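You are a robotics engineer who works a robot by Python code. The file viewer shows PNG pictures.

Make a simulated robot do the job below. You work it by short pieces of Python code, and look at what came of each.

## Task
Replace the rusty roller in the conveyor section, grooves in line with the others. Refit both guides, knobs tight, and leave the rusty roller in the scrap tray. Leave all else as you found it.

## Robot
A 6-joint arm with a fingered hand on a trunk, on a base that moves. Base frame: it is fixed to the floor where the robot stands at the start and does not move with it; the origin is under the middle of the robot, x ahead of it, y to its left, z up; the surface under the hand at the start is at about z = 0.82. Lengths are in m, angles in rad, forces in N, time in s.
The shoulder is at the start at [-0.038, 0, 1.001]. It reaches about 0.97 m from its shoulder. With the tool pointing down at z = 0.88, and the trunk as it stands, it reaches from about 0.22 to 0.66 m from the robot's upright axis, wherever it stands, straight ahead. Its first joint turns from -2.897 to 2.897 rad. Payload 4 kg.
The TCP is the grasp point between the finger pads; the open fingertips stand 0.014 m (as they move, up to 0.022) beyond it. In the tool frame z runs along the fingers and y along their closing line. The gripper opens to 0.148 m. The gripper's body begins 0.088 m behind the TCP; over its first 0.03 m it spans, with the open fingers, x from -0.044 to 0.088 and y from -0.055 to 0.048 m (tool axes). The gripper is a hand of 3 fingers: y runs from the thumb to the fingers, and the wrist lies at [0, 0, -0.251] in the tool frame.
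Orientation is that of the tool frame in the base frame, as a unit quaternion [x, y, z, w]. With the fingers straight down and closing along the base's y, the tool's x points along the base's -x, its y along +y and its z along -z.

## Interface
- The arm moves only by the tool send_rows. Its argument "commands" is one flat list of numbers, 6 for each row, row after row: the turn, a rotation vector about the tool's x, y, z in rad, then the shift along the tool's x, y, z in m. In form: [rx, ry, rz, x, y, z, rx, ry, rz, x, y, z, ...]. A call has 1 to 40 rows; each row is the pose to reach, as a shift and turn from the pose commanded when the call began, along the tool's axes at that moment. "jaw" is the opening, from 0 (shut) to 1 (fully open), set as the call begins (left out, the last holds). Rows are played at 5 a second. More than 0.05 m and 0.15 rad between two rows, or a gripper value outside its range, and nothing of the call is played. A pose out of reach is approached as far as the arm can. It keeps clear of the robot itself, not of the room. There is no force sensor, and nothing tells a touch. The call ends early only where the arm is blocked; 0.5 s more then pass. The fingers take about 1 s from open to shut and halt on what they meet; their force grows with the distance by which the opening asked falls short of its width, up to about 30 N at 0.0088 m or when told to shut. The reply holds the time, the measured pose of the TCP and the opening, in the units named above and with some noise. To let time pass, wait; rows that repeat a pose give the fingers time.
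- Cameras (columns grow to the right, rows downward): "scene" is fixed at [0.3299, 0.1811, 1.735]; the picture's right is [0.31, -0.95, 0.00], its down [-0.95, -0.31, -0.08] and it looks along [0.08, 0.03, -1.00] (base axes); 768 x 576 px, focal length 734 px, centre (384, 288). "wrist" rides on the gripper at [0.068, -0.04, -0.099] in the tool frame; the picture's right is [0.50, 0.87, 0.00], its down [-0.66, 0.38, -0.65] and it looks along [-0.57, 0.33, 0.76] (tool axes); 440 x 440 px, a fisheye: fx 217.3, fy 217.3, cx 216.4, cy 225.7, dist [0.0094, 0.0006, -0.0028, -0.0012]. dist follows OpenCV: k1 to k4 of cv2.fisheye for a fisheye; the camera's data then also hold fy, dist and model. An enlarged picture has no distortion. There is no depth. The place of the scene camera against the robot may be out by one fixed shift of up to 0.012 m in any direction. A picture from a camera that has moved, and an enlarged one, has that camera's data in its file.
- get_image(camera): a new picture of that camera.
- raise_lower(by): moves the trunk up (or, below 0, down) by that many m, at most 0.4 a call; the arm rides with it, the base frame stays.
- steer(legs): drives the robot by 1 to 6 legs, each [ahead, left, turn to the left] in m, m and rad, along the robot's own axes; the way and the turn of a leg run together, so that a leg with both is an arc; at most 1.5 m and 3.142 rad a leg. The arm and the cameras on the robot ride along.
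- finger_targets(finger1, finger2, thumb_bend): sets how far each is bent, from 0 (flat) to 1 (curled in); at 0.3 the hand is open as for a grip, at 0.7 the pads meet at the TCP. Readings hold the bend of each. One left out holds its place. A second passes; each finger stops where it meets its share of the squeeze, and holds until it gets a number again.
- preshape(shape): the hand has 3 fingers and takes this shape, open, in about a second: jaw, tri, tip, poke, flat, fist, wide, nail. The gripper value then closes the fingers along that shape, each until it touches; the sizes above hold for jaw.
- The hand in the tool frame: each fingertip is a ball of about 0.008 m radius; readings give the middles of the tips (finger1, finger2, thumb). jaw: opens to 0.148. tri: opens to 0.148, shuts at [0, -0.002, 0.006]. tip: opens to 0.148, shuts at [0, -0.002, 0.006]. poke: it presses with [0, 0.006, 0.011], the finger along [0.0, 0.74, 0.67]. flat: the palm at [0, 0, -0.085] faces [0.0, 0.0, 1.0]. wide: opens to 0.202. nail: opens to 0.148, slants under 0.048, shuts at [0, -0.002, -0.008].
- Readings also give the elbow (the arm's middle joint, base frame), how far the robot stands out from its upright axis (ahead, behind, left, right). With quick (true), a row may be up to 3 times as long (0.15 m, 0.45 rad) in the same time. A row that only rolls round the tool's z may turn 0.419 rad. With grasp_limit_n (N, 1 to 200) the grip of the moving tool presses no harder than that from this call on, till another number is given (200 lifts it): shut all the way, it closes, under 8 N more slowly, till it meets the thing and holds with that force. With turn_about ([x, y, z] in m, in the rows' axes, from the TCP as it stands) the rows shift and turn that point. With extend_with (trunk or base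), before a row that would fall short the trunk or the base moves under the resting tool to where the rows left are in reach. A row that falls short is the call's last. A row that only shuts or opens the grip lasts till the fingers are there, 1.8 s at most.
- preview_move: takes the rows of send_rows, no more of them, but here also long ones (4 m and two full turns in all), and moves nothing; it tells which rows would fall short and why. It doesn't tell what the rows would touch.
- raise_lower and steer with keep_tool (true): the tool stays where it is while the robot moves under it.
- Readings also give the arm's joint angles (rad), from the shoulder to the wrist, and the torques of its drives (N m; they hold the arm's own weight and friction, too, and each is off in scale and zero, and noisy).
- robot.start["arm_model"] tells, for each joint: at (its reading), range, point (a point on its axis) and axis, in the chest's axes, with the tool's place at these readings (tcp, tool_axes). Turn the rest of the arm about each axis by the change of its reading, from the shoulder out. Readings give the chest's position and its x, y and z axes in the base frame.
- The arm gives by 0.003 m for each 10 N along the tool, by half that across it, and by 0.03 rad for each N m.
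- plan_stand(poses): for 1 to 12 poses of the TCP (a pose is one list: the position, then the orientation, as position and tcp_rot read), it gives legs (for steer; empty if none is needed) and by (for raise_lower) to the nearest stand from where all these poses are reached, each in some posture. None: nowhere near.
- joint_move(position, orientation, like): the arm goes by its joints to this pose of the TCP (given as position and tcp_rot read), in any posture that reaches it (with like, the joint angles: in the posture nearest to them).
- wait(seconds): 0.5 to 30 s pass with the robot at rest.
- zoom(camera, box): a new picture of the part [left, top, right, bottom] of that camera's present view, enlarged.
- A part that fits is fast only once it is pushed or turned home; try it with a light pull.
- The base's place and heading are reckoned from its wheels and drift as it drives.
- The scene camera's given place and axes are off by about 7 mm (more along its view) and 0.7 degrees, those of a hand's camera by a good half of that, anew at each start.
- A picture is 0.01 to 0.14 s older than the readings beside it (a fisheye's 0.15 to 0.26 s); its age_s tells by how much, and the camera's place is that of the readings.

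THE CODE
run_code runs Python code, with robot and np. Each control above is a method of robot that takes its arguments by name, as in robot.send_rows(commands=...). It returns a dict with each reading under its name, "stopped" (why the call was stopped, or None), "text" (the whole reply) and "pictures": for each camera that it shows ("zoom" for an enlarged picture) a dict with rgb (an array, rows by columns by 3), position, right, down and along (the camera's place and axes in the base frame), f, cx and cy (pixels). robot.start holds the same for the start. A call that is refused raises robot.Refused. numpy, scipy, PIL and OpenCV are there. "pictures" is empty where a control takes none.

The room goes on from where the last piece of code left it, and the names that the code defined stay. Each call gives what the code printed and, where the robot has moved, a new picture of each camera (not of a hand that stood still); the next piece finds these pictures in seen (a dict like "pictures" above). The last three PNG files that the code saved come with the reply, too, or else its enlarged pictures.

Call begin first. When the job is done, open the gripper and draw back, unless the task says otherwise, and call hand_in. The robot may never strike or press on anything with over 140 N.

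Request:
begin()

```text
The code runs in /workdir/runs/start0.
time: 0.0
position: [0.3107, 0.2533, 1.078]
tcp_rot: [0.0, 1.0, 0.0, 0.0]
grip_width: 0.1479
shape: jaw
bend: [0.3, 0.3, 0.3]
fingertips: [[0.0708, 0.0411, 0.0063], [-0.071, 0.0416, 0.0067], [-0.0007, -0.0823, 0.0057]]
joint angles: [-0.738, -0.028, 0.0, 1.667, -0.136, 1.358, -0.813]
joint torques: [-0.94, -11.69, -0.4, -7.95, -0.11, 0.06, 0.03]
elbow: [0.0572, 0.0195, 1.3618]
trunk travel left (down, up): [-0.15, 0.167]
robot x, y, heading: [-0.0043, -0.0004, 0.003]
stands out: [0.393, 0.316, 0.348, 0.26]
chest position: [-0.0661, 0.0, 1.0074]
chest axes: [[0.9806, 0.0, -0.196], [0.0, 1.0, 0.0], [0.196, 0.0, 0.9806]]
at 0 s; pictures: scene, wrist
```

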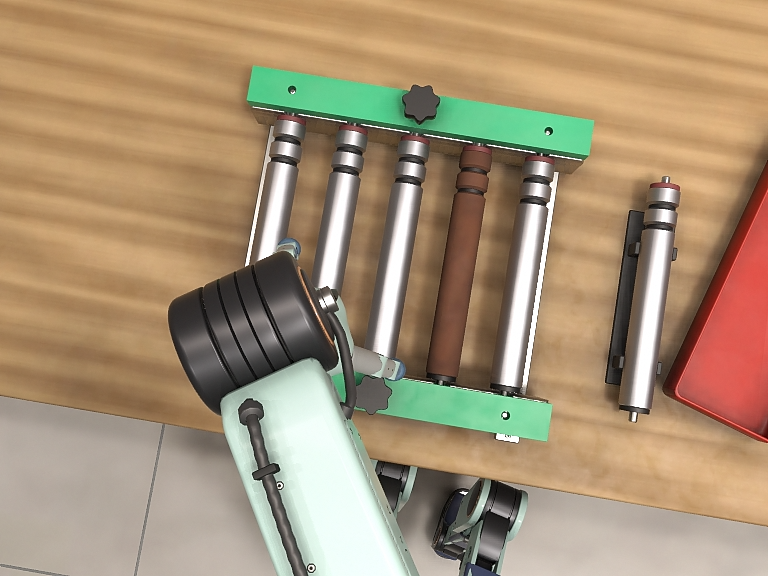

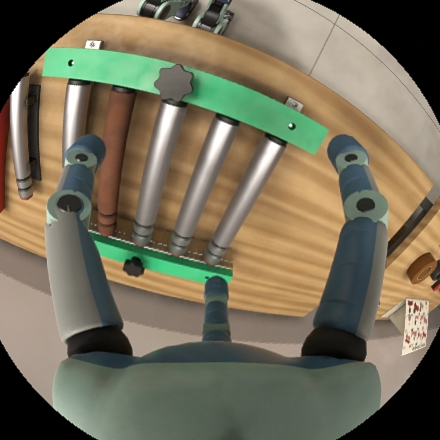

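```python
print({k:(v if k!='pictures' else None) for k,v in robot.start.items()})
for k,p in robot.start['pictures'].items():
    print(k,{a:b for a,b in p.items() if a!='rgb'})
z1=robot.zoom(camera='scene',box=[230,40,430,190])
z2=robot.zoom(camera='scene',box=[420,80,620,230])
z3=robot.zoom(camera='scene',box=[340,320,580,500])
```

```text
{'stopped': None, 'text': 'time: 0.0\nposition: [0.3107, 0.2533, 1.078]\ntcp_rot: [0.0, 1.0, 0.0, 0.0]\ngrip_width: 0.1479\nshape: jaw\nbend: [0.3, 0.3, 0.3]\nfingertips: [[0.0708, 0.0411, 0.0063], [-0.071, 0.0416, 0.0067], [-0.0007, -0.0823, 0.0057]]\njoint angles: [-0.738, -0.028, 0.0, 1.667, -0.136, 1.358, -0.813]\njoint torques: [-0.94, -11.69, -0.4, -7.95, -0.11, 0.06, 0.03]\nelbow: [0.0572, 0.0195, 1.3618]\ntrunk travel left (down, up): [-0.15, 0.167]\nrobot x, y, heading: [-0.0043, -0.0004, 0.003]\nstands out: [0.393, 0.316, 0.348, 0.26]\nchest position: [-0.0661, 0.0, 1.0074]\nchest axes: [[0.9806, 0.0, -0.196], [0.0, 1.0, 0.0], [0.196, 0.0, 0.9806]]', 'time': 0.0, 'position': [0.3107, 0.2533, 1.078], 'tcp_rot': [0.0, 1.0, 0.0, 0.0], 'grip_width': 0.1479, 'shape': 'jaw', 'bend': [0.3, 0.3, 0.3], 'fingertips': [[0.0708, 0.0411, 0.0063], [-0.071, 0.0416, 0.0067], [-0.0007, -0.0823, 0.0057]], 'joint angles': [-0.738, -0.028, 0.0, 1.667, -0.136, 1.358, -0.813], 'joint torques': [-0.94, -11.69, -0.4, -7.95, -0.11, 0.06, 0.03], 'elbow': [0.0572, 0.0195, 1.3618], 'trunk travel left (down, up)': [-0.15, 0.167], 'robot x, y, heading': [-0.0043, -0.0004, 0.003], 'stands out': [0.393, 0.316, 0.348, 0.26], 'chest position': [-0.0661, 0.0, 1.0074], 'chest axes': [[0.9806, 0.0, -0.196], [0.0, 1.0, 0.0], [0.196, 0.0, 0.9806]], 'pictures': None, 'arm_model': {'at': [-0.7388, -0.02862, 0.0, 1.66696, -0.13561, 1.35839, -0.81297], 'range': [[-2.86234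, 2.86234], [-1.46608, 2.05949], [0.0, 0.0], [0.03491, 2.56563], [-2.86234, 2.86234], [-2.00713, 2.00713], [-3.00197, 3.00197]], 'point': [[0.03, 0.0, -0.1675], [0.03, 0.0, 0.0], [0.0276, -0.0022, 0.1123], [0.0502, 0.0184, 0.3753], [0.1336, 0.0944, 0.4058], [0.307, 0.2523, 0.3899], [0.3207, 0.2523, 0.3213]], 'axis': [[0.0, 0.0, -1.0], [-0.6734, 0.7393, 0.0], [0.0, 0.0, 0.0], [-0.6734, 0.7393, 0.0], [0.7376, 0.6718, -0.0675], [-0.6739, 0.7264, -0.1349], [0.1962, 0.0, -0.9806]], 'slides': [False, False, False, False, False, False, False], 'tcp': [0.3562, 0.2523, 0.1441], 'tool_axes': [[-0.9806, 0.0001, -0.1962], [0.0001, 1.0, 0.0], [0.1962, 0.0, -0.9806]]}}
scene {'position': array([0.3299, 0.1811, 1.735 ]), 'right': array([ 0.3134, -0.9496,  0.    ]), 'down': array([-0.9463, -0.3123, -0.084 ]), 'along': array([ 0.0798,  0.0263, -0.9965]), 'f': 734.0, 'cx': 384.0, 'cy': 288.0, 'age_s': 0.036}
wrist {'position': array([0.2398, 0.212 , 1.177 ]), 'right': array([-5.010e-01,  8.655e-01,  2.000e-04]), 'down': array([0.6545, 0.3788, 0.6543]), 'along': array([ 0.5663,  0.3279, -0.7562]), 'f': 217.3, 'cx': 216.4, 'cy': 225.7, 'fy': 217.3, 'dist': array([ 0.0094,  0.0006, -0.0028, -0.0012]), 'model': 'fisheye', 'age_s': 0.173}
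at 0 s; pictures: 002_zoom.png, 003_zoom.png, 004_zoom.png
```

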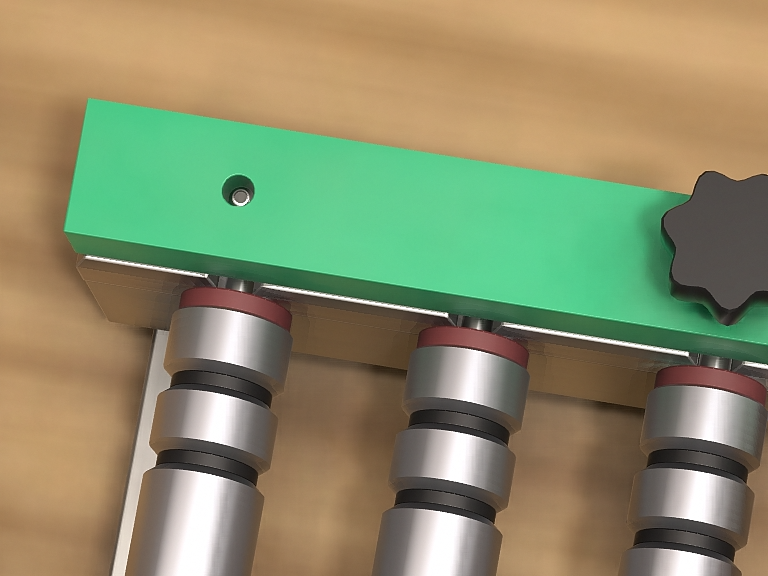

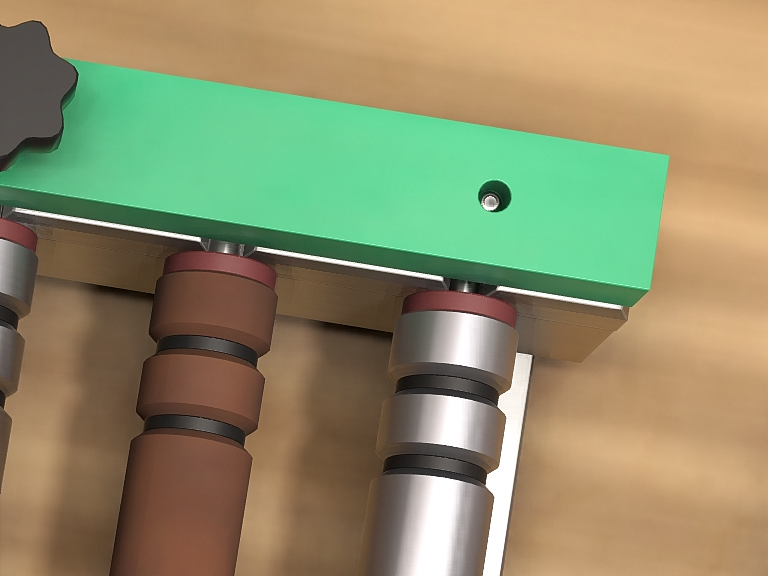

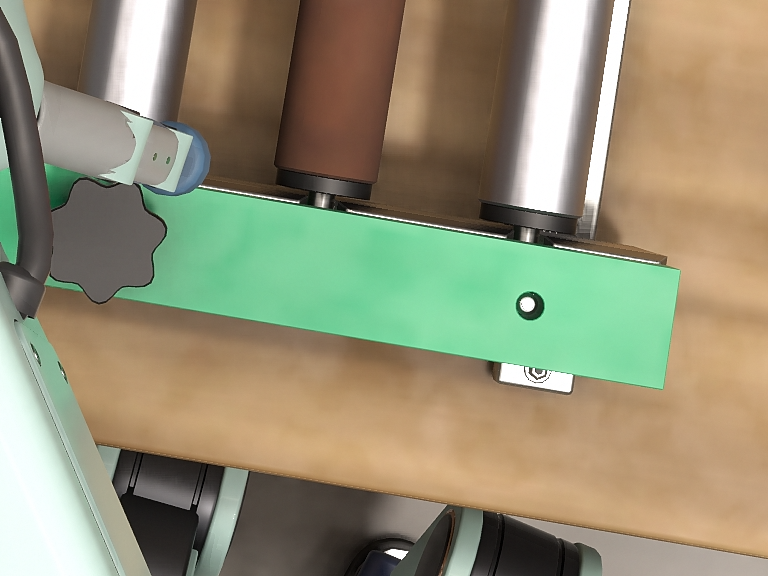

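```python
z1=robot.zoom(camera='scene',box=[570,160,768,440])
z2=robot.zoom(camera='wrist',box=[100,20,260,180])
z3=robot.zoom(camera='wrist',box=[80,190,260,330])
for z in (z1,z2,z3):
    print({a:b for a,b in z['pictures']['zoom'].items() if a!='rgb'}, z['pictures']['zoom']['rgb'].shape)
```

```text
{'position': array([0.3299, 0.1811, 1.735 ]), 'right': array([ 0.3134, -0.9496,  0.    ]), 'down': array([-0.9463, -0.3123, -0.084 ]), 'along': array([ 0.0798,  0.0263, -0.9965]), 'f': 1509.9, 'cx': -21.9, 'cy': 263.3, 'age_s': 0.036} (576, 768, 3)
{'position': array([0.2398, 0.212 , 1.177 ]), 'right': array([-5.010e-01,  8.655e-01,  2.000e-04]), 'down': array([0.6545, 0.3788, 0.6543]), 'along': array([ 0.5663,  0.3279, -0.7562]), 'f': 309.5, 'cx': 317.2, 'cy': 506.5, 'age_s': 0.173} (440, 440, 3)
{'position': array([0.2398, 0.212 , 1.177 ]), 'right': array([-5.010e-01,  8.655e-01,  2.000e-04]), 'down': array([0.6545, 0.3788, 0.6543]), 'along': array([ 0.5663,  0.3279, -0.7562]), 'f': 433.0, 'cx': 344.4, 'cy': 129.5, 'age_s': 0.173} (440, 440, 3)
at 0 s; pictures: 005_zoom.png, 006_zoom.png, 007_zoom.png
```

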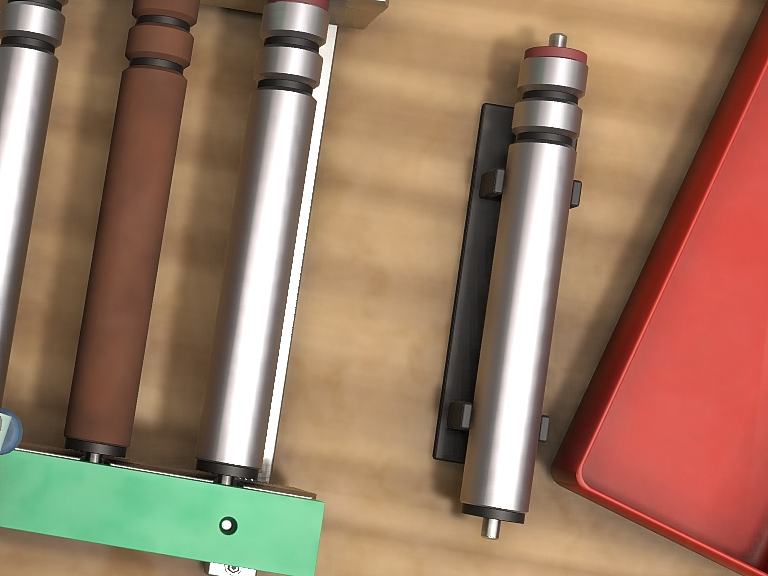

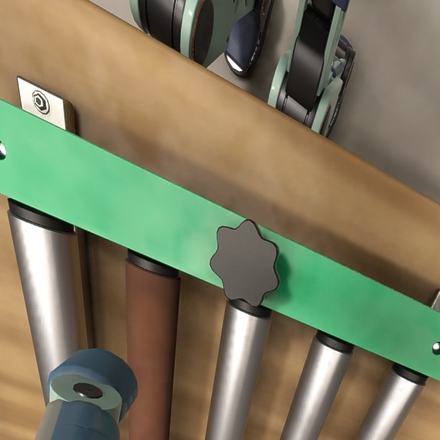

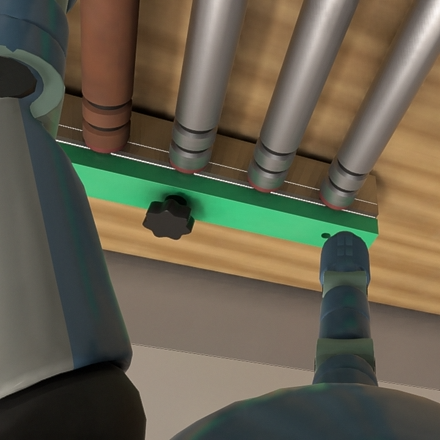

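```python
import cv2, time
from PIL import Image, ImageDraw
from scipy.spatial.transform import Rotation as Rot, Slerp
np.set_printoptions(precision=4,suppress=True,linewidth=150)
def ray(p,u,v):
    if p.get('model')=='fisheye':
        K=np.array([[p['f'],0,p['cx']],[0,p['fy'],p['cy']],[0,0,1.]])
        xd=(u-p['cx'])/p['f']; yd=(v-p['cy'])/p['fy']; td=np.hypot(xd,yd); th=td; k=p['dist']
        for i in range(20):
            th=td/(1+k[0]*th**2+k[1]*th**4+k[2]*th**6+k[3]*th**8)
        s=np.sin(th)/max(td,1e-9)
        d=xd*s*p['right']+yd*s*p['down']+np.cos(th)*p['along']
    else:
        d=(u-p['cx'])/p['f']*p['right']+(v-p['cy'])/p['f']*p['down']+p['along']
    return np.array(p['position']),d/np.linalg.norm(d)
def atz(p,u,v,z):
    o,d=ray(p,u,v); return o+d*(z-o[2])/d[2]
def proj(p,X):
    d=np.array(X)-p['position']; x,y,z=d@p['right'],d@p['down'],d@p['along']
    if p.get('model')=='fisheye':
        r=np.hypot(x,y); th=np.arctan2(r,z); k=p['dist']; td=th*(1+k[0]*th**2+k[1]*th**4+k[2]*th**6+k[3]*th**8)
        return np.array([p['cx']+p['f']*td*x/r,p['cy']+p['fy']*td*y/r])
    return np.array([p['cx']+p['f']*x/z,p['cy']+p['f']*y/z])
def tri(obs):
    A=np.zeros((3,3));b=np.zeros(3);rs=[]
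    for p,u,v in obs:
        o,d=ray(p,u,v);M=np.eye(3)-np.outer(d,d);A+=M;b+=M@o;rs.append((o,M))
    X=np.linalg.solve(A,b)
    return X,[round(float(np.linalg.norm(M@(X-o))),4) for o,M in rs]
S0=robot.start['pictures']['scene'];W0=robot.start['pictures']['wrist']
print('near knob',tri([(S0,372,395),(W0,175,81)]))
print('far knob',tri([(S0,421,101),(W0,133,268)]))
print('near hole R',tri([(S0,505.5,415),(W0,70.5,62.5)]))
print('foot',tri([(S0,508,436),(W0,92.5,44)]))
print('near guide corner',tri([(S0,548,441),(W0,47,48)]))
print('far hole L',tri([(S0,292,89.5),(W0,207,278)]))
CMD={'p':np.array([0.3107,0.2533,1.078]),'R':Rot.from_quat([0,1,0,0])}
LAST={}
def Rdown(yaw):  # yaw about base z from the start orientation
    return Rot.from_euler('z',yaw)*Rot.from_quat([0,1,0,0])
def rows_for(poses):
    out=[]
    for p,R in poses:
        out+=list((CMD['R'].inv()*R).as_rotvec())+list(CMD['R'].inv().apply(np.array(p)-CMD['p']))
    return [float(x) for x in out]
def show(r):
    R=Rot.from_quat(r['tcp_rot'])
    print('t',r['time'],'pos',r['position'],'err',np.array(r['position'])-CMD['p'],'rerr',(R*CMD['R'].inv()).as_rotvec(),'grip',r['grip_width'],'bend',r['bend'],'stop',r['stopped'])
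def play(poses,jaw=None,quiet=False,**kw):
    global LAST
    for i in range(0,len(poses),40):
        ch=poses[i:i+40]
        a=dict(commands=rows_for(ch),**kw)
        if jaw is not None and i==0:a['jaw']=jaw
        r=robot.send_rows(**a); LAST=r
        CMD['p']=np.array(ch[-1][0],float);CMD['R']=ch[-1][1]
        if r['stopped']:
            print('STOPPED',r['text']);break
    if not quiet: show(r)
    return r
def interp(p0,R0,p1,R1,step=0.03,rstep=0.12):
    n=int(max(1,np.ceil(np.linalg.norm(np.array(p1)-p0)/step),np.ceil((R0.inv()*R1).magnitude()/rstep)))
    rv=(R0.inv()*R1).as_rotvec()
    return [(p0+(np.array(p1)-p0)*k/n,R0*Rot.from_rotvec(rv*k/n)) for k in range(1,n+1)]
def goto(p=None,R=None,step=0.03,rstep=0.12,jaw=None,hold=0,**kw):
    p=CMD['p'] if p is None else np.array(p,float);R=CMD['R'] if R is None else R
    ps=interp(CMD['p'],CMD['R'],p,R,step,rstep)+[(p,R)]*hold
    return play(ps,jaw,**kw)
def prev(p,R):
    r=robot.preview_move(commands=rows_for([(p,R)]));print(r['text']);return r
prev([0.33,0.40,1.10],Rdown(0))
```

```text
near knob (array([0.2762, 0.1765, 0.8967]), [0.0019, 0.0019])
far knob (array([0.6101, 0.2315, 0.9234]), [0.0021, 0.0021])
near hole R (array([0.3014, 0.0271, 0.8985]), [0.0022, 0.0022])
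foot (array([0.2763, 0.0017, 0.8146]), [0.0009, 0.0009])
near guide corner (array([ 0.2891, -0.0269,  0.897 ]), [0.0017, 0.0017])
far hole L (array([0.5802, 0.3807, 0.9073]), [0.0046, 0.0046])
every row is in reach
fingertips at the last pose, as now bent (base frame): [[0.259, 0.44, 1.094], [0.401, 0.44, 1.094], [0.33, 0.317, 1.094]]
at 0 s; pictures: scene, wrist
```

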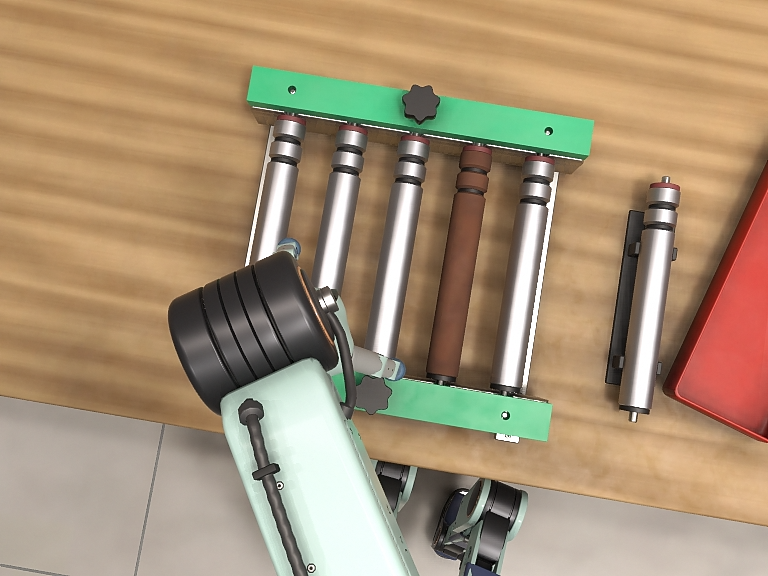

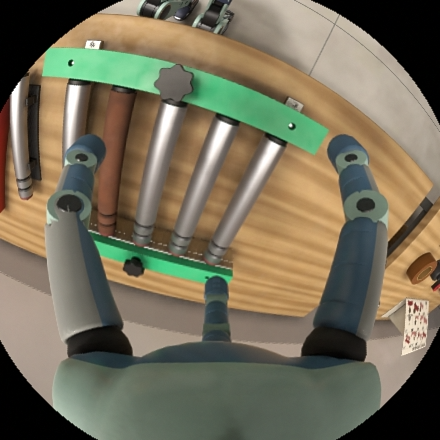

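```python
r=goto([0.30,0.52,1.08],Rdown(0))
print(r['joint angles'], r['chest position'], r['robot x, y, heading'])
V={}
V['a']=r['pictures']
print(r['pictures'].keys())
```

```text
t 2.3 pos [0.3003, 0.5193, 1.0793] err [ 0.0003 -0.0007 -0.0007] rerr [-0.002  0.     0.   ] grip 0.1479 bend [0.3, 0.3, 0.3] stop None
[-1.098, 0.644, 0.0, 0.703, -0.178, 1.702, -0.503] [-0.0661, -0.0002, 1.0074] [-0.0043, -0.0004, 0.003]
dict_keys([])
at 2 s; pictures: scene, wrist
```

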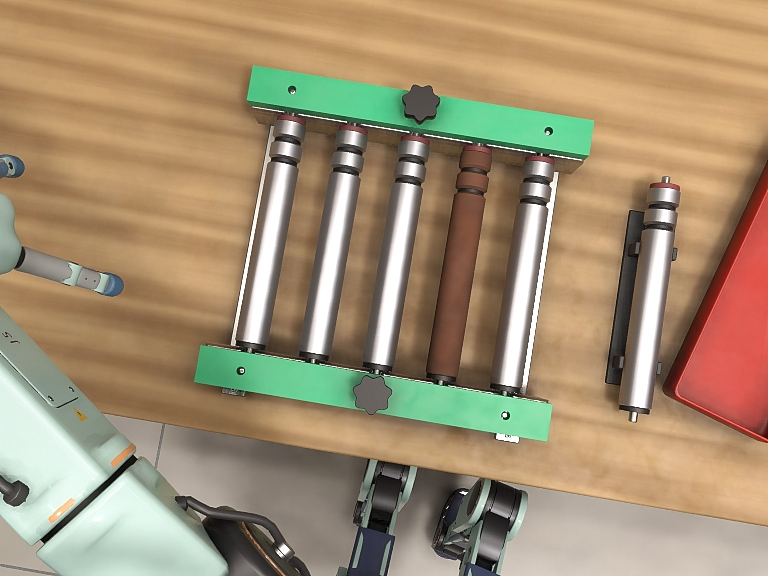

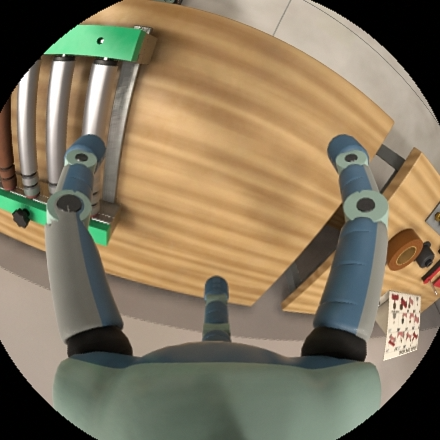

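```python
V['a']=dict(seen)
def zoom(cam,box):
    return robot.zoom(camera=cam,box=[int(b) for b in box])['pictures']['zoom']
Za=zoom('scene',[357,55,485,151])
Zb=zoom('scene',[308,345,436,441])
Zc=zoom('wrist',[60,0,180,120])
```

```text
at 2 s; pictures: 012_zoom.png, 013_zoom.png, 014_zoom.png
```

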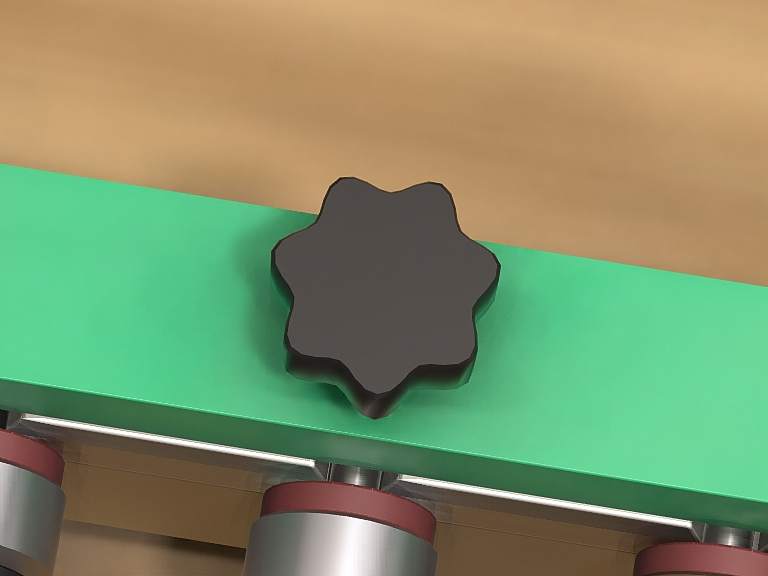

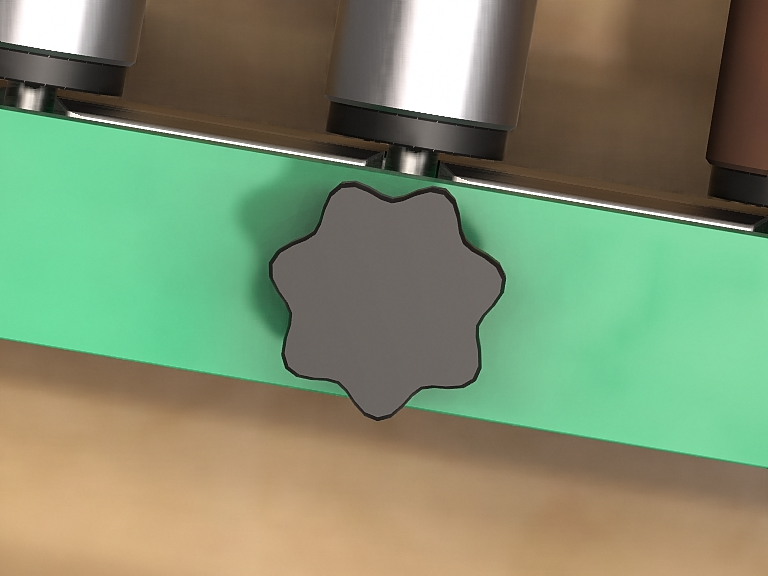

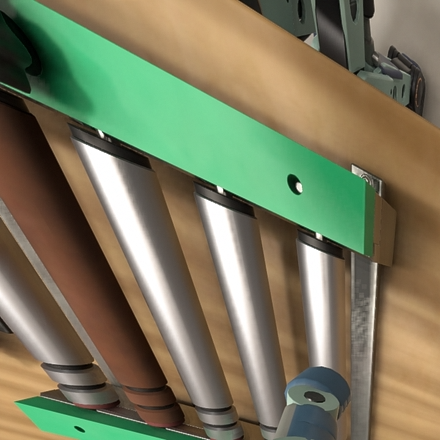

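```python
S=V['a']['scene']
for n,(u,v,z) in dict(nearL=(241,370.5,.9),nearR=(505.5,415,.9),farL=(292,89.5,.9),farR=(548.5,131,.9),nk=(372.5,394.5,.925),fk=(421,102,.925),c1=(194,381,.9),c2=(200,346,.9),c3=(552,404,.9),c4=(548,441,.9),f1=(253,66,.9),f2=(247,100,.9),f3=(589,155,.9),f4=(594,120,.9),sp1=(667,177,.86),sp2=(633,421,.86),edge1=(160,423,.82),edge2=(768,525,.82),tray=(665,392,.87),tray2=(768,441,.87),tray3=(768,160,.87)).items():
    print(n,atz(S,u,v,z))
print(tri([(S,241,370.5),(W0,291.5,126.5),(V['a']['wrist'],100,41)]))
r=goto([0.36,0.25,1.0],Rdown(0))
print(r['joint angles'])
```

```text
nearL [0.2572 0.3274 0.9   ]
nearR [0.3034 0.0284 0.9   ]
farL [0.5841 0.3781 0.9   ]
farR [0.6307 0.0789 0.9   ]
nk [0.2798 0.1778 0.925 ]
fk [0.6085 0.2289 0.925 ]
c1 [0.2294 0.3739 0.9   ]
c2 [0.2687 0.3806 0.9   ]
c3 [ 0.3315 -0.0177  0.9   ]
c4 [ 0.2908 -0.0256  0.9   ]
f1 [0.5965 0.4307 0.9   ]
f2 [0.5557 0.4239 0.9   ]
f3 [0.6182 0.026  0.9   ]
f4 [0.6598 0.0325 0.9   ]
sp1 [ 0.6356 -0.0791  0.86  ]
sp2 [ 0.3426 -0.1237  0.86  ]
edge1 [0.1582 0.415  0.82  ]
edge2 [ 0.2747 -0.3296  0.82  ]
tray [ 0.3863 -0.1461  0.87  ]
tray2 [ 0.3696 -0.2758  0.87  ]
tray3 [ 0.69   -0.1854  0.87  ]
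(array([0.2517, 0.3277, 0.9039]), [0.0058, 0.0031, 0.0031])
t 4.8 pos [0.3592, 0.2485, 1.0006] err [-0.0008 -0.0015  0.0006] rerr [0.002 0.    0.   ] grip 0.1479 bend [0.3, 0.3, 0.3] stop None
[-0.63, 0.103, 0.0, 1.707, -0.124, 1.173, -0.902]
at 5 s; pictures: scene, wrist
```

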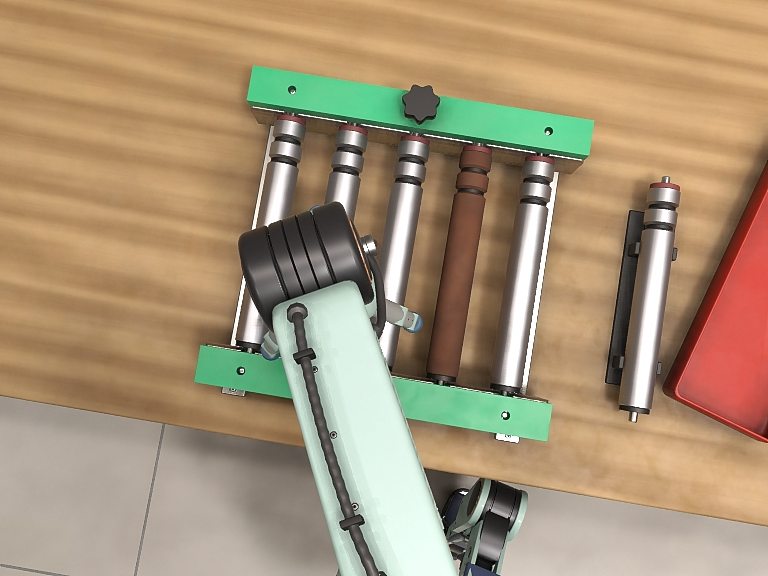

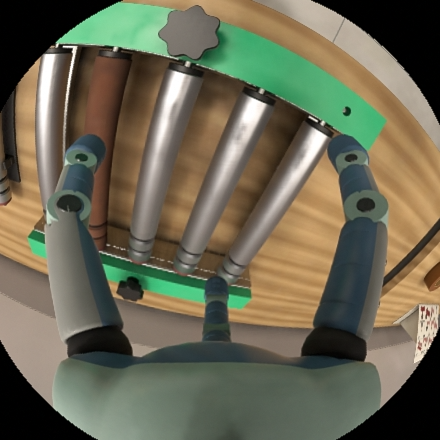

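```python
def wz(X,half=40,p=None):
    p=p or robot.get_image(camera='wrist')['pictures']['wrist']
    u,v=proj(p,X); u=min(max(u,half),440-half); v=min(max(v,half),440-half)
    return zoom('wrist',[round(u-half),round(v-half),round(u+half),round(v+half)])
def sz(X,half=64):
    u,v=proj(S,X); h=half*0.75; u=min(max(u,half),768-half); v=min(max(v,h),576-h)
    return zoom('scene',[round(u-half),round(v-h),round(u+half),round(v+h)])
def mont(ps,name,cols=2,scale=1):
    ims=[Image.fromarray(p['rgb']) if isinstance(p,dict) else p for p in ps]
    if scale!=1: ims=[i.resize((int(i.width*scale),int(i.height*scale)),Image.LANCZOS) for i in ims]
    w=max(i.width for i in ims);h=max(i.height for i in ims);rows=(len(ims)+cols-1)//cols
    M=Image.new('RGB',(w*cols,h*rows))
    for k,i in enumerate(ims):M.paste(i,((k%cols)*w,(k//cols)*h))
    M.save(name)
KN=np.array([0.277,0.178,0.925])
CAL=[]
for yaw in (0,1.57,-1.57,-3.14):
    if yaw==-1.57: goto(R=Rdown(0),rstep=0.4,quiet=True)
    if yaw==0: r=goto([KN[0],KN[1],0.99],Rdown(yaw),hold=2)
    else: r=goto(R=Rdown(yaw),rstep=0.4,hold=2)
    print(r['joint angles'])
    w=robot.get_image(camera='wrist')
    z=wz(KN,55,w['pictures']['wrist'])
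    CAL.append(dict(p=CMD['p'].copy(),R=CMD['R'],w=w['pictures']['wrist'],z=z,rd=w))
mont([c['z'] for c in CAL],'m1.png');mont([c['w'] for c in CAL],'m2.png')
```

```text
t 6.1 pos [0.2769, 0.1766, 0.991] err [-0.0001 -0.0014  0.001 ] rerr [0.002 0.    0.   ] grip 0.1479 bend [0.3, 0.3, 0.3] stop None
[-0.597, -0.166, 0.0, 2.072, -0.126, 1.072, -0.923]
t 7.7 pos [0.2766, 0.1766, 0.991] err [-0.0004 -0.0014  0.001 ] rerr [ 0.0014 -0.0042  0.0008] grip 0.1479 bend [0.3, 0.3, 0.3] stop None
[-0.597, -0.164, 0.0, 2.072, -0.127, 1.072, -2.494]
t 10.3 pos [0.2767, 0.1771, 0.9897] err [-0.0003 -0.0009 -0.0003] rerr [-0.0042 -0.0014 -0.0022] grip 0.1479 bend [0.3, 0.3, 0.3] stop None
[-0.599, -0.162, 0.0, 2.072, -0.129, 1.072, 0.653]
t 11.6 pos [0.2773, 0.1762, 0.9888] err [ 0.0003 -0.0018 -0.0012] rerr [-0.002  -0.002   0.0004] grip 0.1479 bend [0.3, 0.3, 0.3] stop None
[-0.595, -0.162, 0.0, 2.07, -0.127, 1.073, 2.218]
at 12 s; pictures: scene, wrist, m1.png, m2.png
```

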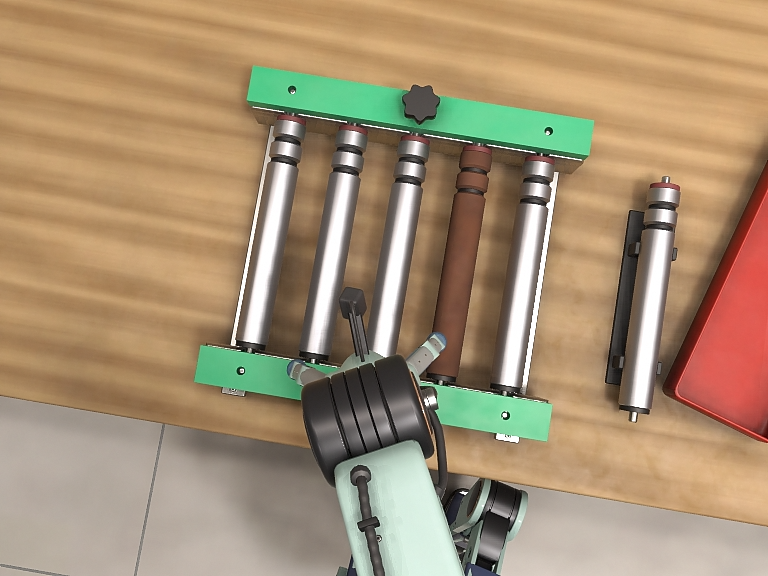

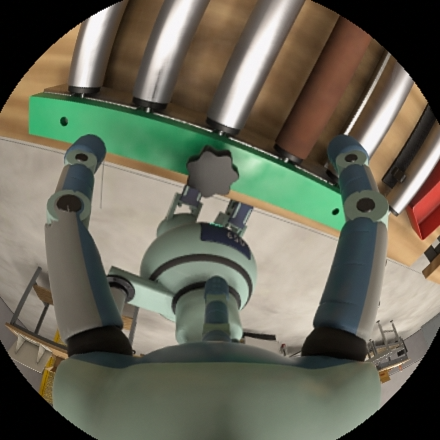

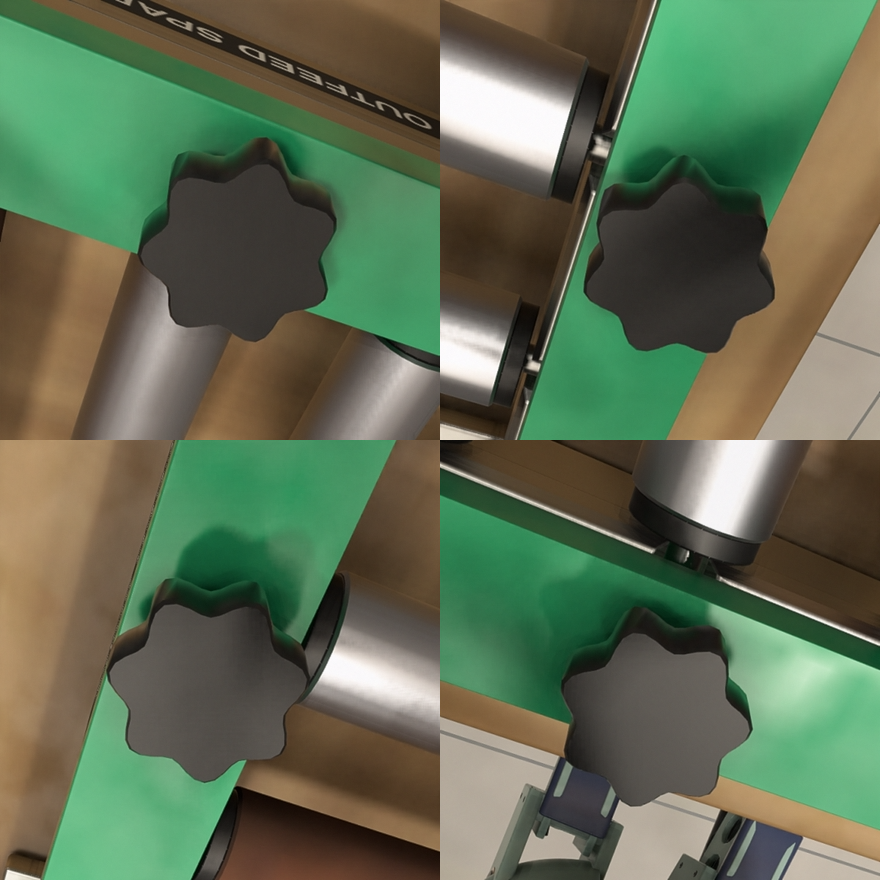

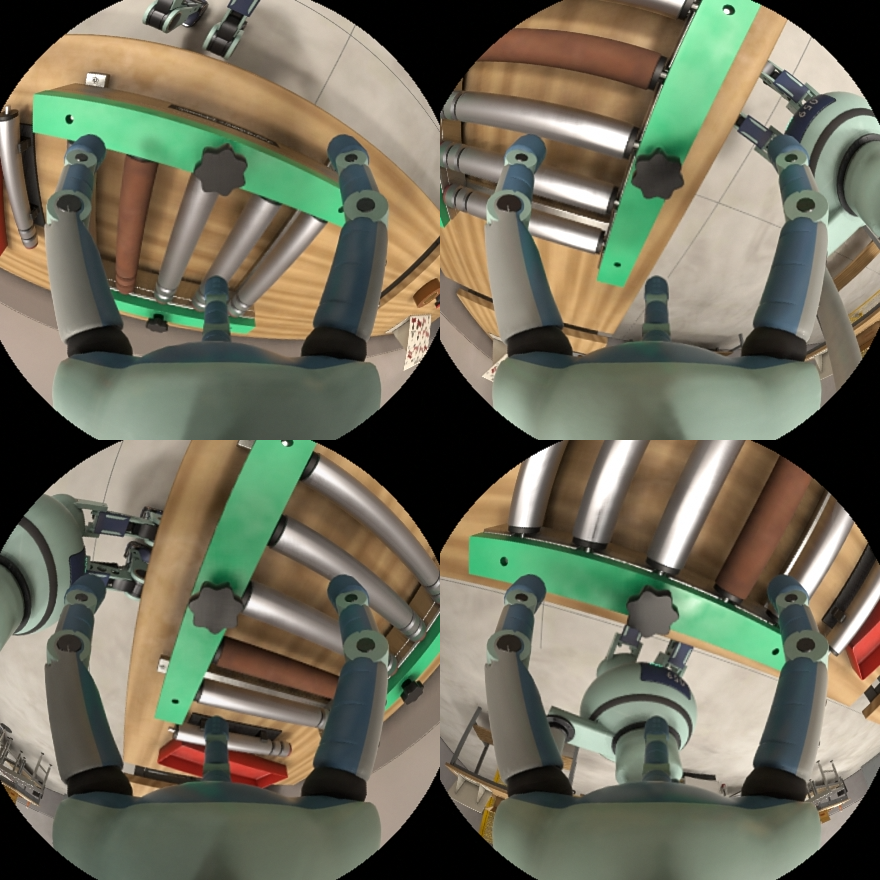

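```python
T=[[(178,181),(265,166),(334,218),(326,299),(255,341),(177,322),(140,251)],
[(243,181),(326,217),(334,295),(276,351),(197,349),(145,292),(162,213)],
[(168,164),(262,170),(306,242),(283,316),(205,341),(130,310),(108,232)],
[(200,192),(278,215),(311,288),(272,353),(194,365),(131,321),(126,243)]]
for z in (0.92,0.93,0.94):
    print(z)
    for c,t in zip(CAL,T):
        P=np.array([atz(c['z'],u,v,z) for u,v in t]);m=P.mean(0)
        print(m,np.linalg.norm(P-m,axis=1).mean(),np.sort(np.degrees(np.arctan2(P[:,1]-m[1],P[:,0]-m[0]))%360).round(0))
for c in CAL:
    print(c['R'].inv().apply(c['z']['position']-c['p']),c['R'].inv().apply(c['z']['along']),c['R'].inv().apply(c['w']['position']-c['p']))
```

```text
0.92
[0.281  0.1852 0.92  ] 0.023773509025423738 [ 41.  93. 145. 196. 247. 296. 349.]
[0.2678 0.1857 0.92  ] 0.02410914299409412 [ 41.  92. 143. 197. 247. 299. 349.]
[0.2784 0.1713 0.92  ] 0.02394350647563006 [ 40.  91. 142. 195. 246. 297. 349.]
[0.2646 0.1723 0.92  ] 0.023726635577891817 [ 38.  92. 144. 195. 247. 299. 351.]
0.93
[0.2767 0.1825 0.93  ] 0.02237342015466851 [ 41.  93. 145. 196. 247. 296. 349.]
[0.2705 0.1811 0.93  ] 0.022690123394677162 [ 41.  92. 143. 197. 247. 299. 349.]
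[0.2759 0.1757 0.93  ] 0.022520838235842174 [ 40.  91. 142. 195. 246. 297. 349.]
[0.2692 0.1748 0.93  ] 0.022331771640332038 [ 38.  92. 144. 195. 247. 299. 351.]
0.94
[0.2723 0.1797 0.94  ] 0.020973331283913297 [ 41.  93. 145. 196. 247. 296. 349.]
[0.2733 0.1765 0.94  ] 0.021271103795260204 [ 41.  92. 143. 197. 247. 299. 349.]
[0.2734 0.1801 0.94  ] 0.021098169996054305 [ 40.  91. 142. 195. 246. 297. 349.]
[0.2739 0.1772 0.94  ] 0.02093690770277227 [ 38.  92. 144. 195. 247. 299. 351.]
[ 0.0697 -0.0401 -0.0998] [-0.5676  0.327   0.7555] [ 0.0697 -0.0401 -0.0998]
[ 0.0707 -0.0377 -0.0999] [-0.5655  0.3262  0.7575] [ 0.0707 -0.0377 -0.0999]
[ 0.067  -0.0407 -0.0983] [-0.5699  0.3266  0.754 ] [ 0.067  -0.0407 -0.0983]
[ 0.0668 -0.0363 -0.1001] [-0.5667  0.3278  0.7559] [ 0.0668 -0.0363 -0.1001]
at 12 s; pictures: none, as the robot has not moved
```

```python
def Rt(yaw,tilt):  # tilt>0 turns the camera's view toward the horizontal
    ax=np.array([0.5,0.866,0])
    return Rdown(yaw)*Rot.from_rotvec(ax*tilt)
print(Rt(0,0.3).apply([-0.567,0.327,0.756]),Rt(0,-0.3).apply([-0.567,0.327,0.756]))
goto(R=Rdown(-0.37),rstep=0.4)
r=goto([0.245,0.175,0.975],Rdown(-0.37),hold=2)
w=robot.get_image(camera='wrist')['pictures']['wrist']
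z1=wz([0.26,0.175,0.88],70,w)
print(r['joint angles'])
V['b']=w
mont([z1],'m1.png',1,2)
```

```text
[ 0.3482  0.2007 -0.9157] [ 0.7352  0.4241 -0.5288]
t 13.5 pos [0.2771, 0.1761, 0.9886] err [ 0.0001 -0.0019 -0.0014] rerr [ 0.0039 -0.0007  0.0039] grip 0.1479 bend [0.3, 0.3, 0.3] stop None
t 14.5 pos [0.2442, 0.1733, 0.9742] err [-0.0008 -0.0017 -0.0008] rerr [ 0.0036 -0.0027 -0.0001] grip 0.1479 bend [0.3, 0.3, 0.3] stop None
[-0.641, -0.216, 0.0, 2.182, -0.136, 1.019, -0.497]
at 14 s; pictures: scene, wrist, m1.png
```

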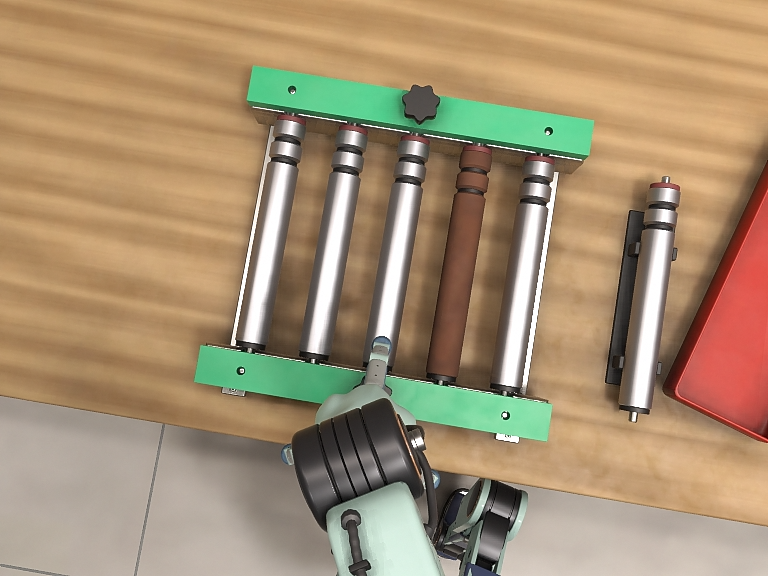

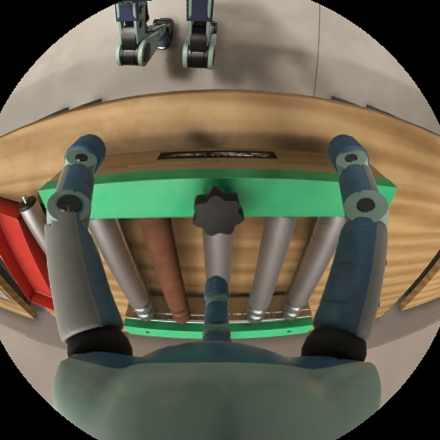

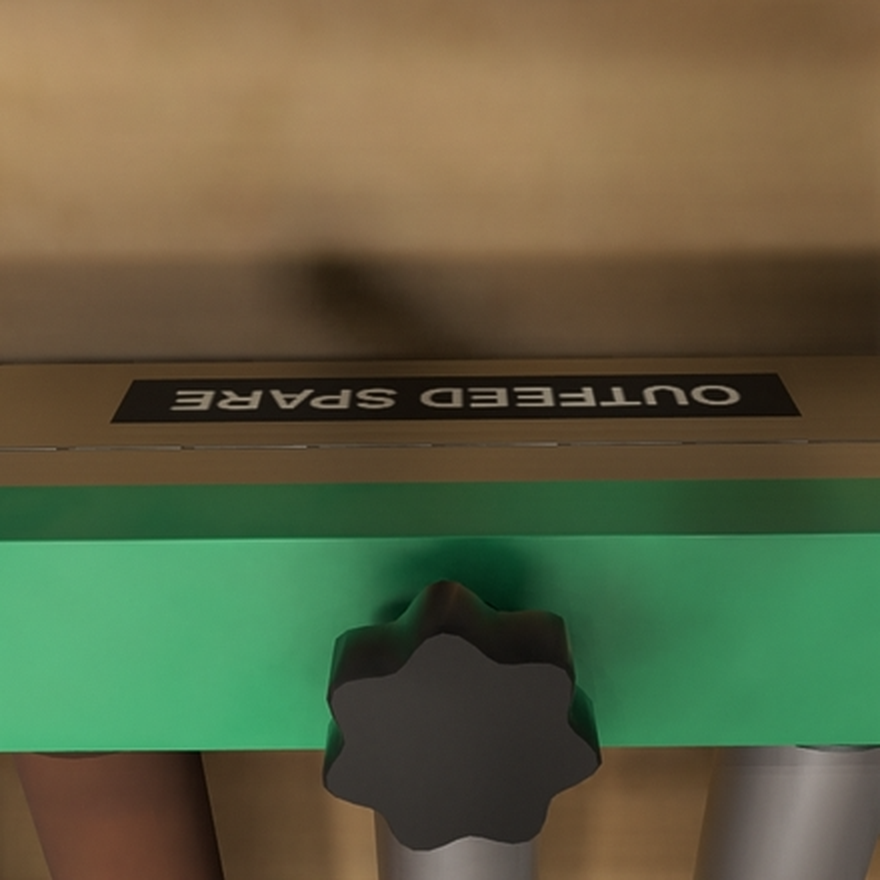

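```python
TH=np.radians(8.85)
U=np.array([np.cos(TH),np.sin(TH),0]);Vv=np.array([-np.sin(TH),np.cos(TH),0]);Z=np.array([0,0,1.])
def projN(p,X):
    d=np.asarray(X)-p['position']; x,y,z=d@p['right'],d@p['down'],d@p['along']
    if p.get('model')=='fisheye':
        r=np.hypot(x,y)+1e-12; th=np.arctan2(r,z); k=p['dist']; td=th*(1+k[0]*th**2+k[1]*th**4+k[2]*th**6+k[3]*th**8)
        return p['cx']+p['f']*td*x/r,p['cy']+p['fy']*td*y/r
    return p['cx']+p['f']*x/z,p['cy']+p['f']*y/z
def ortho(p,C,half=0.015,n=200,e1=None,e2=None):
    # picture right = -V, picture down = -U (as scene)
    e1=-Vv if e1 is None else e1; e2=-U if e2 is None else e2
    g=(np.arange(n)-(n-1)/2)*2*half/n
    X=np.array(C)+g[None,:,None]*e1+g[:,None,None]*e2
    u,v=projN(p,X)
    return cv2.remap(p['rgb'],u.astype(np.float32),v.astype(np.float32),cv2.INTER_CUBIC)
H0={'nL':np.array([0.2505,0.328,0.905]),'nR':np.array([0.297,0.029,0.905]),'fL':np.array([0.577,0.379,0.905]),'fR':np.array([0.6235,0.080,0.905])}
BV=[]
def bview(p,R,names):
    r=goto(p,R,rstep=0.14,hold=3)
    w=robot.get_image(camera='wrist');wp=w['pictures']['wrist']
    d=dict(p=CMD['p'].copy(),R=CMD['R'],w=wp,rd=w,z={})
    for n in names:
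        u,v=proj(wp,H0[n])
        if np.hypot(u-216,v-225)<215:
            try:d['z'][n]=wz(H0[n],36,wp)
            except robot.Refused as e:print(n,e)
    BV.append(d)
allh=list(H0)
bview([0.30,0.10,1.03],Rdown(-0.37),allh)
bview([0.30,0.30,1.0],Rdown(-0.37),allh)
bview([0.50,0.33,1.0],Rdown(-0.37),allh)
bview([0.54,0.22,0.98],Rdown(-0.37),allh)
zk=wz([0.603,0.23,0.92],40)
bview([0.56,0.10,1.0],Rdown(-0.37),allh)
mont([b['w'] for b in BV]+[zk],'m1.png',3)
```

```text
t 16.0 pos [0.2994, 0.0987, 1.0296] err [-0.0006 -0.0013 -0.0004] rerr [ 0.0039 -0.0007 -0.0001] grip 0.1479 bend [0.3, 0.3, 0.3] stop None
t 18.1 pos [0.3002, 0.2992, 0.9997] err [ 0.0002 -0.0008 -0.0003] rerr [ 0.0036 -0.0027 -0.0001] grip 0.1479 bend [0.3, 0.3, 0.3] stop None
t 20.2 pos [0.4986, 0.3293, 0.9991] err [-0.0014 -0.0007 -0.0009] rerr [ 0.0039 -0.0007 -0.0001] grip 0.1479 bend [0.3, 0.3, 0.3] stop None
t 21.7 pos [0.5386, 0.2195, 0.9792] err [-0.0014 -0.0005 -0.0008] rerr [ 0.0059 -0.0011 -0.0001] grip 0.1479 bend [0.3, 0.3, 0.3] stop None
t 23.4 pos [0.5601, 0.0992, 1.0015] err [ 0.0001 -0.0008  0.0015] rerr [ 0.0039 -0.0007 -0.0001] grip 0.1479 bend [0.3, 0.3, 0.3] stop None
at 23 s; pictures: scene, wrist, m1.png
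```

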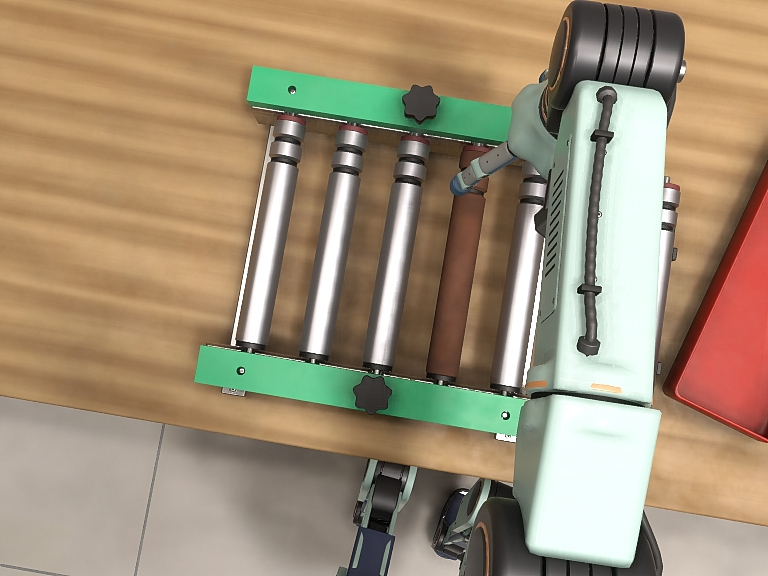

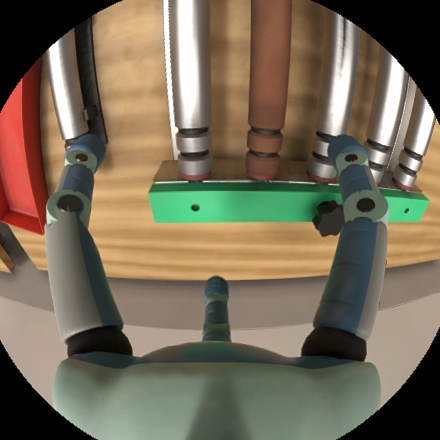

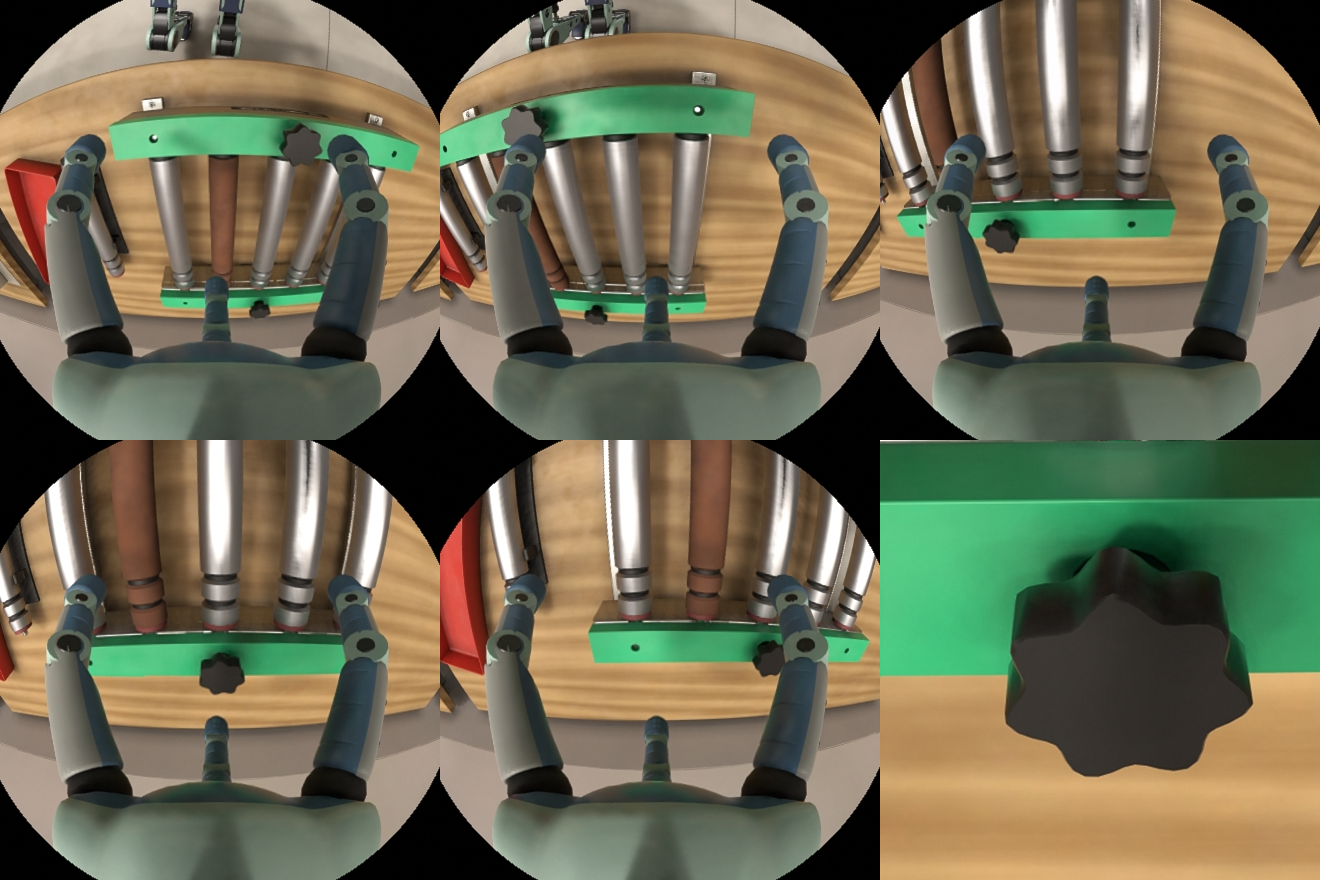

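```python
bview([0.52,0.08,1.02],Rdown(-1.9),allh)
bview([0.45,-0.10,1.03],Rdown(-1.9),allh)
bview([0.45,0.0,1.02],Rt(-0.37,-0.0)*Rot.from_euler('z',-1.5),allh)
bview([0.45,0.20,1.02],Rt(1.2,-0.35),allh)
bview([0.36,0.30,1.02],Rt(1.2,0.3),allh)
mont([b['w'] for b in BV[5:]],'m1.png',3)
tiles=[]
for b in BV:
    for n in allh:
        tiles.append(Image.fromarray(ortho(b['z'][n],H0[n],0.012,120)) if n in b['z'] else Image.new('RGB',(120,120)))
mont(tiles,'m2.png',8)
```

```text
t 26.3 pos [0.5187, 0.0791, 1.0217] err [-0.0013 -0.0009  0.0017] rerr [ 0.0016  0.0012 -0.0018] grip 0.1479 bend [0.3, 0.3, 0.3] stop None
t 28.4 pos [0.4495, -0.1019, 1.03] err [-0.0005 -0.0019  0.    ] rerr [ 0.0016  0.0012 -0.0018] grip 0.1479 bend [0.3, 0.3, 0.3] stop None
t 33.5 pos [0.4499, -0.0006, 1.0207] err [-0.0001 -0.0006  0.0007] rerr [-0.0055  0.0012  0.0016] grip 0.1479 bend [0.3, 0.3, 0.3] stop None
t 35.6 pos [0.4495, 0.2008, 1.0196] err [-0.0005  0.0008 -0.0004] rerr [ 0.0007 -0.0011 -0.0006] grip 0.1479 bend [0.3, 0.3, 0.3] stop None
t 37.3 pos [0.3604, 0.2987, 1.0191] err [ 0.0004 -0.0013 -0.0009] rerr [-0.0042 -0.0026 -0.0046] grip 0.1479 bend [0.3, 0.3, 0.3] stop None
at 37 s; pictures: scene, wrist, m1.png, m2.png
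```

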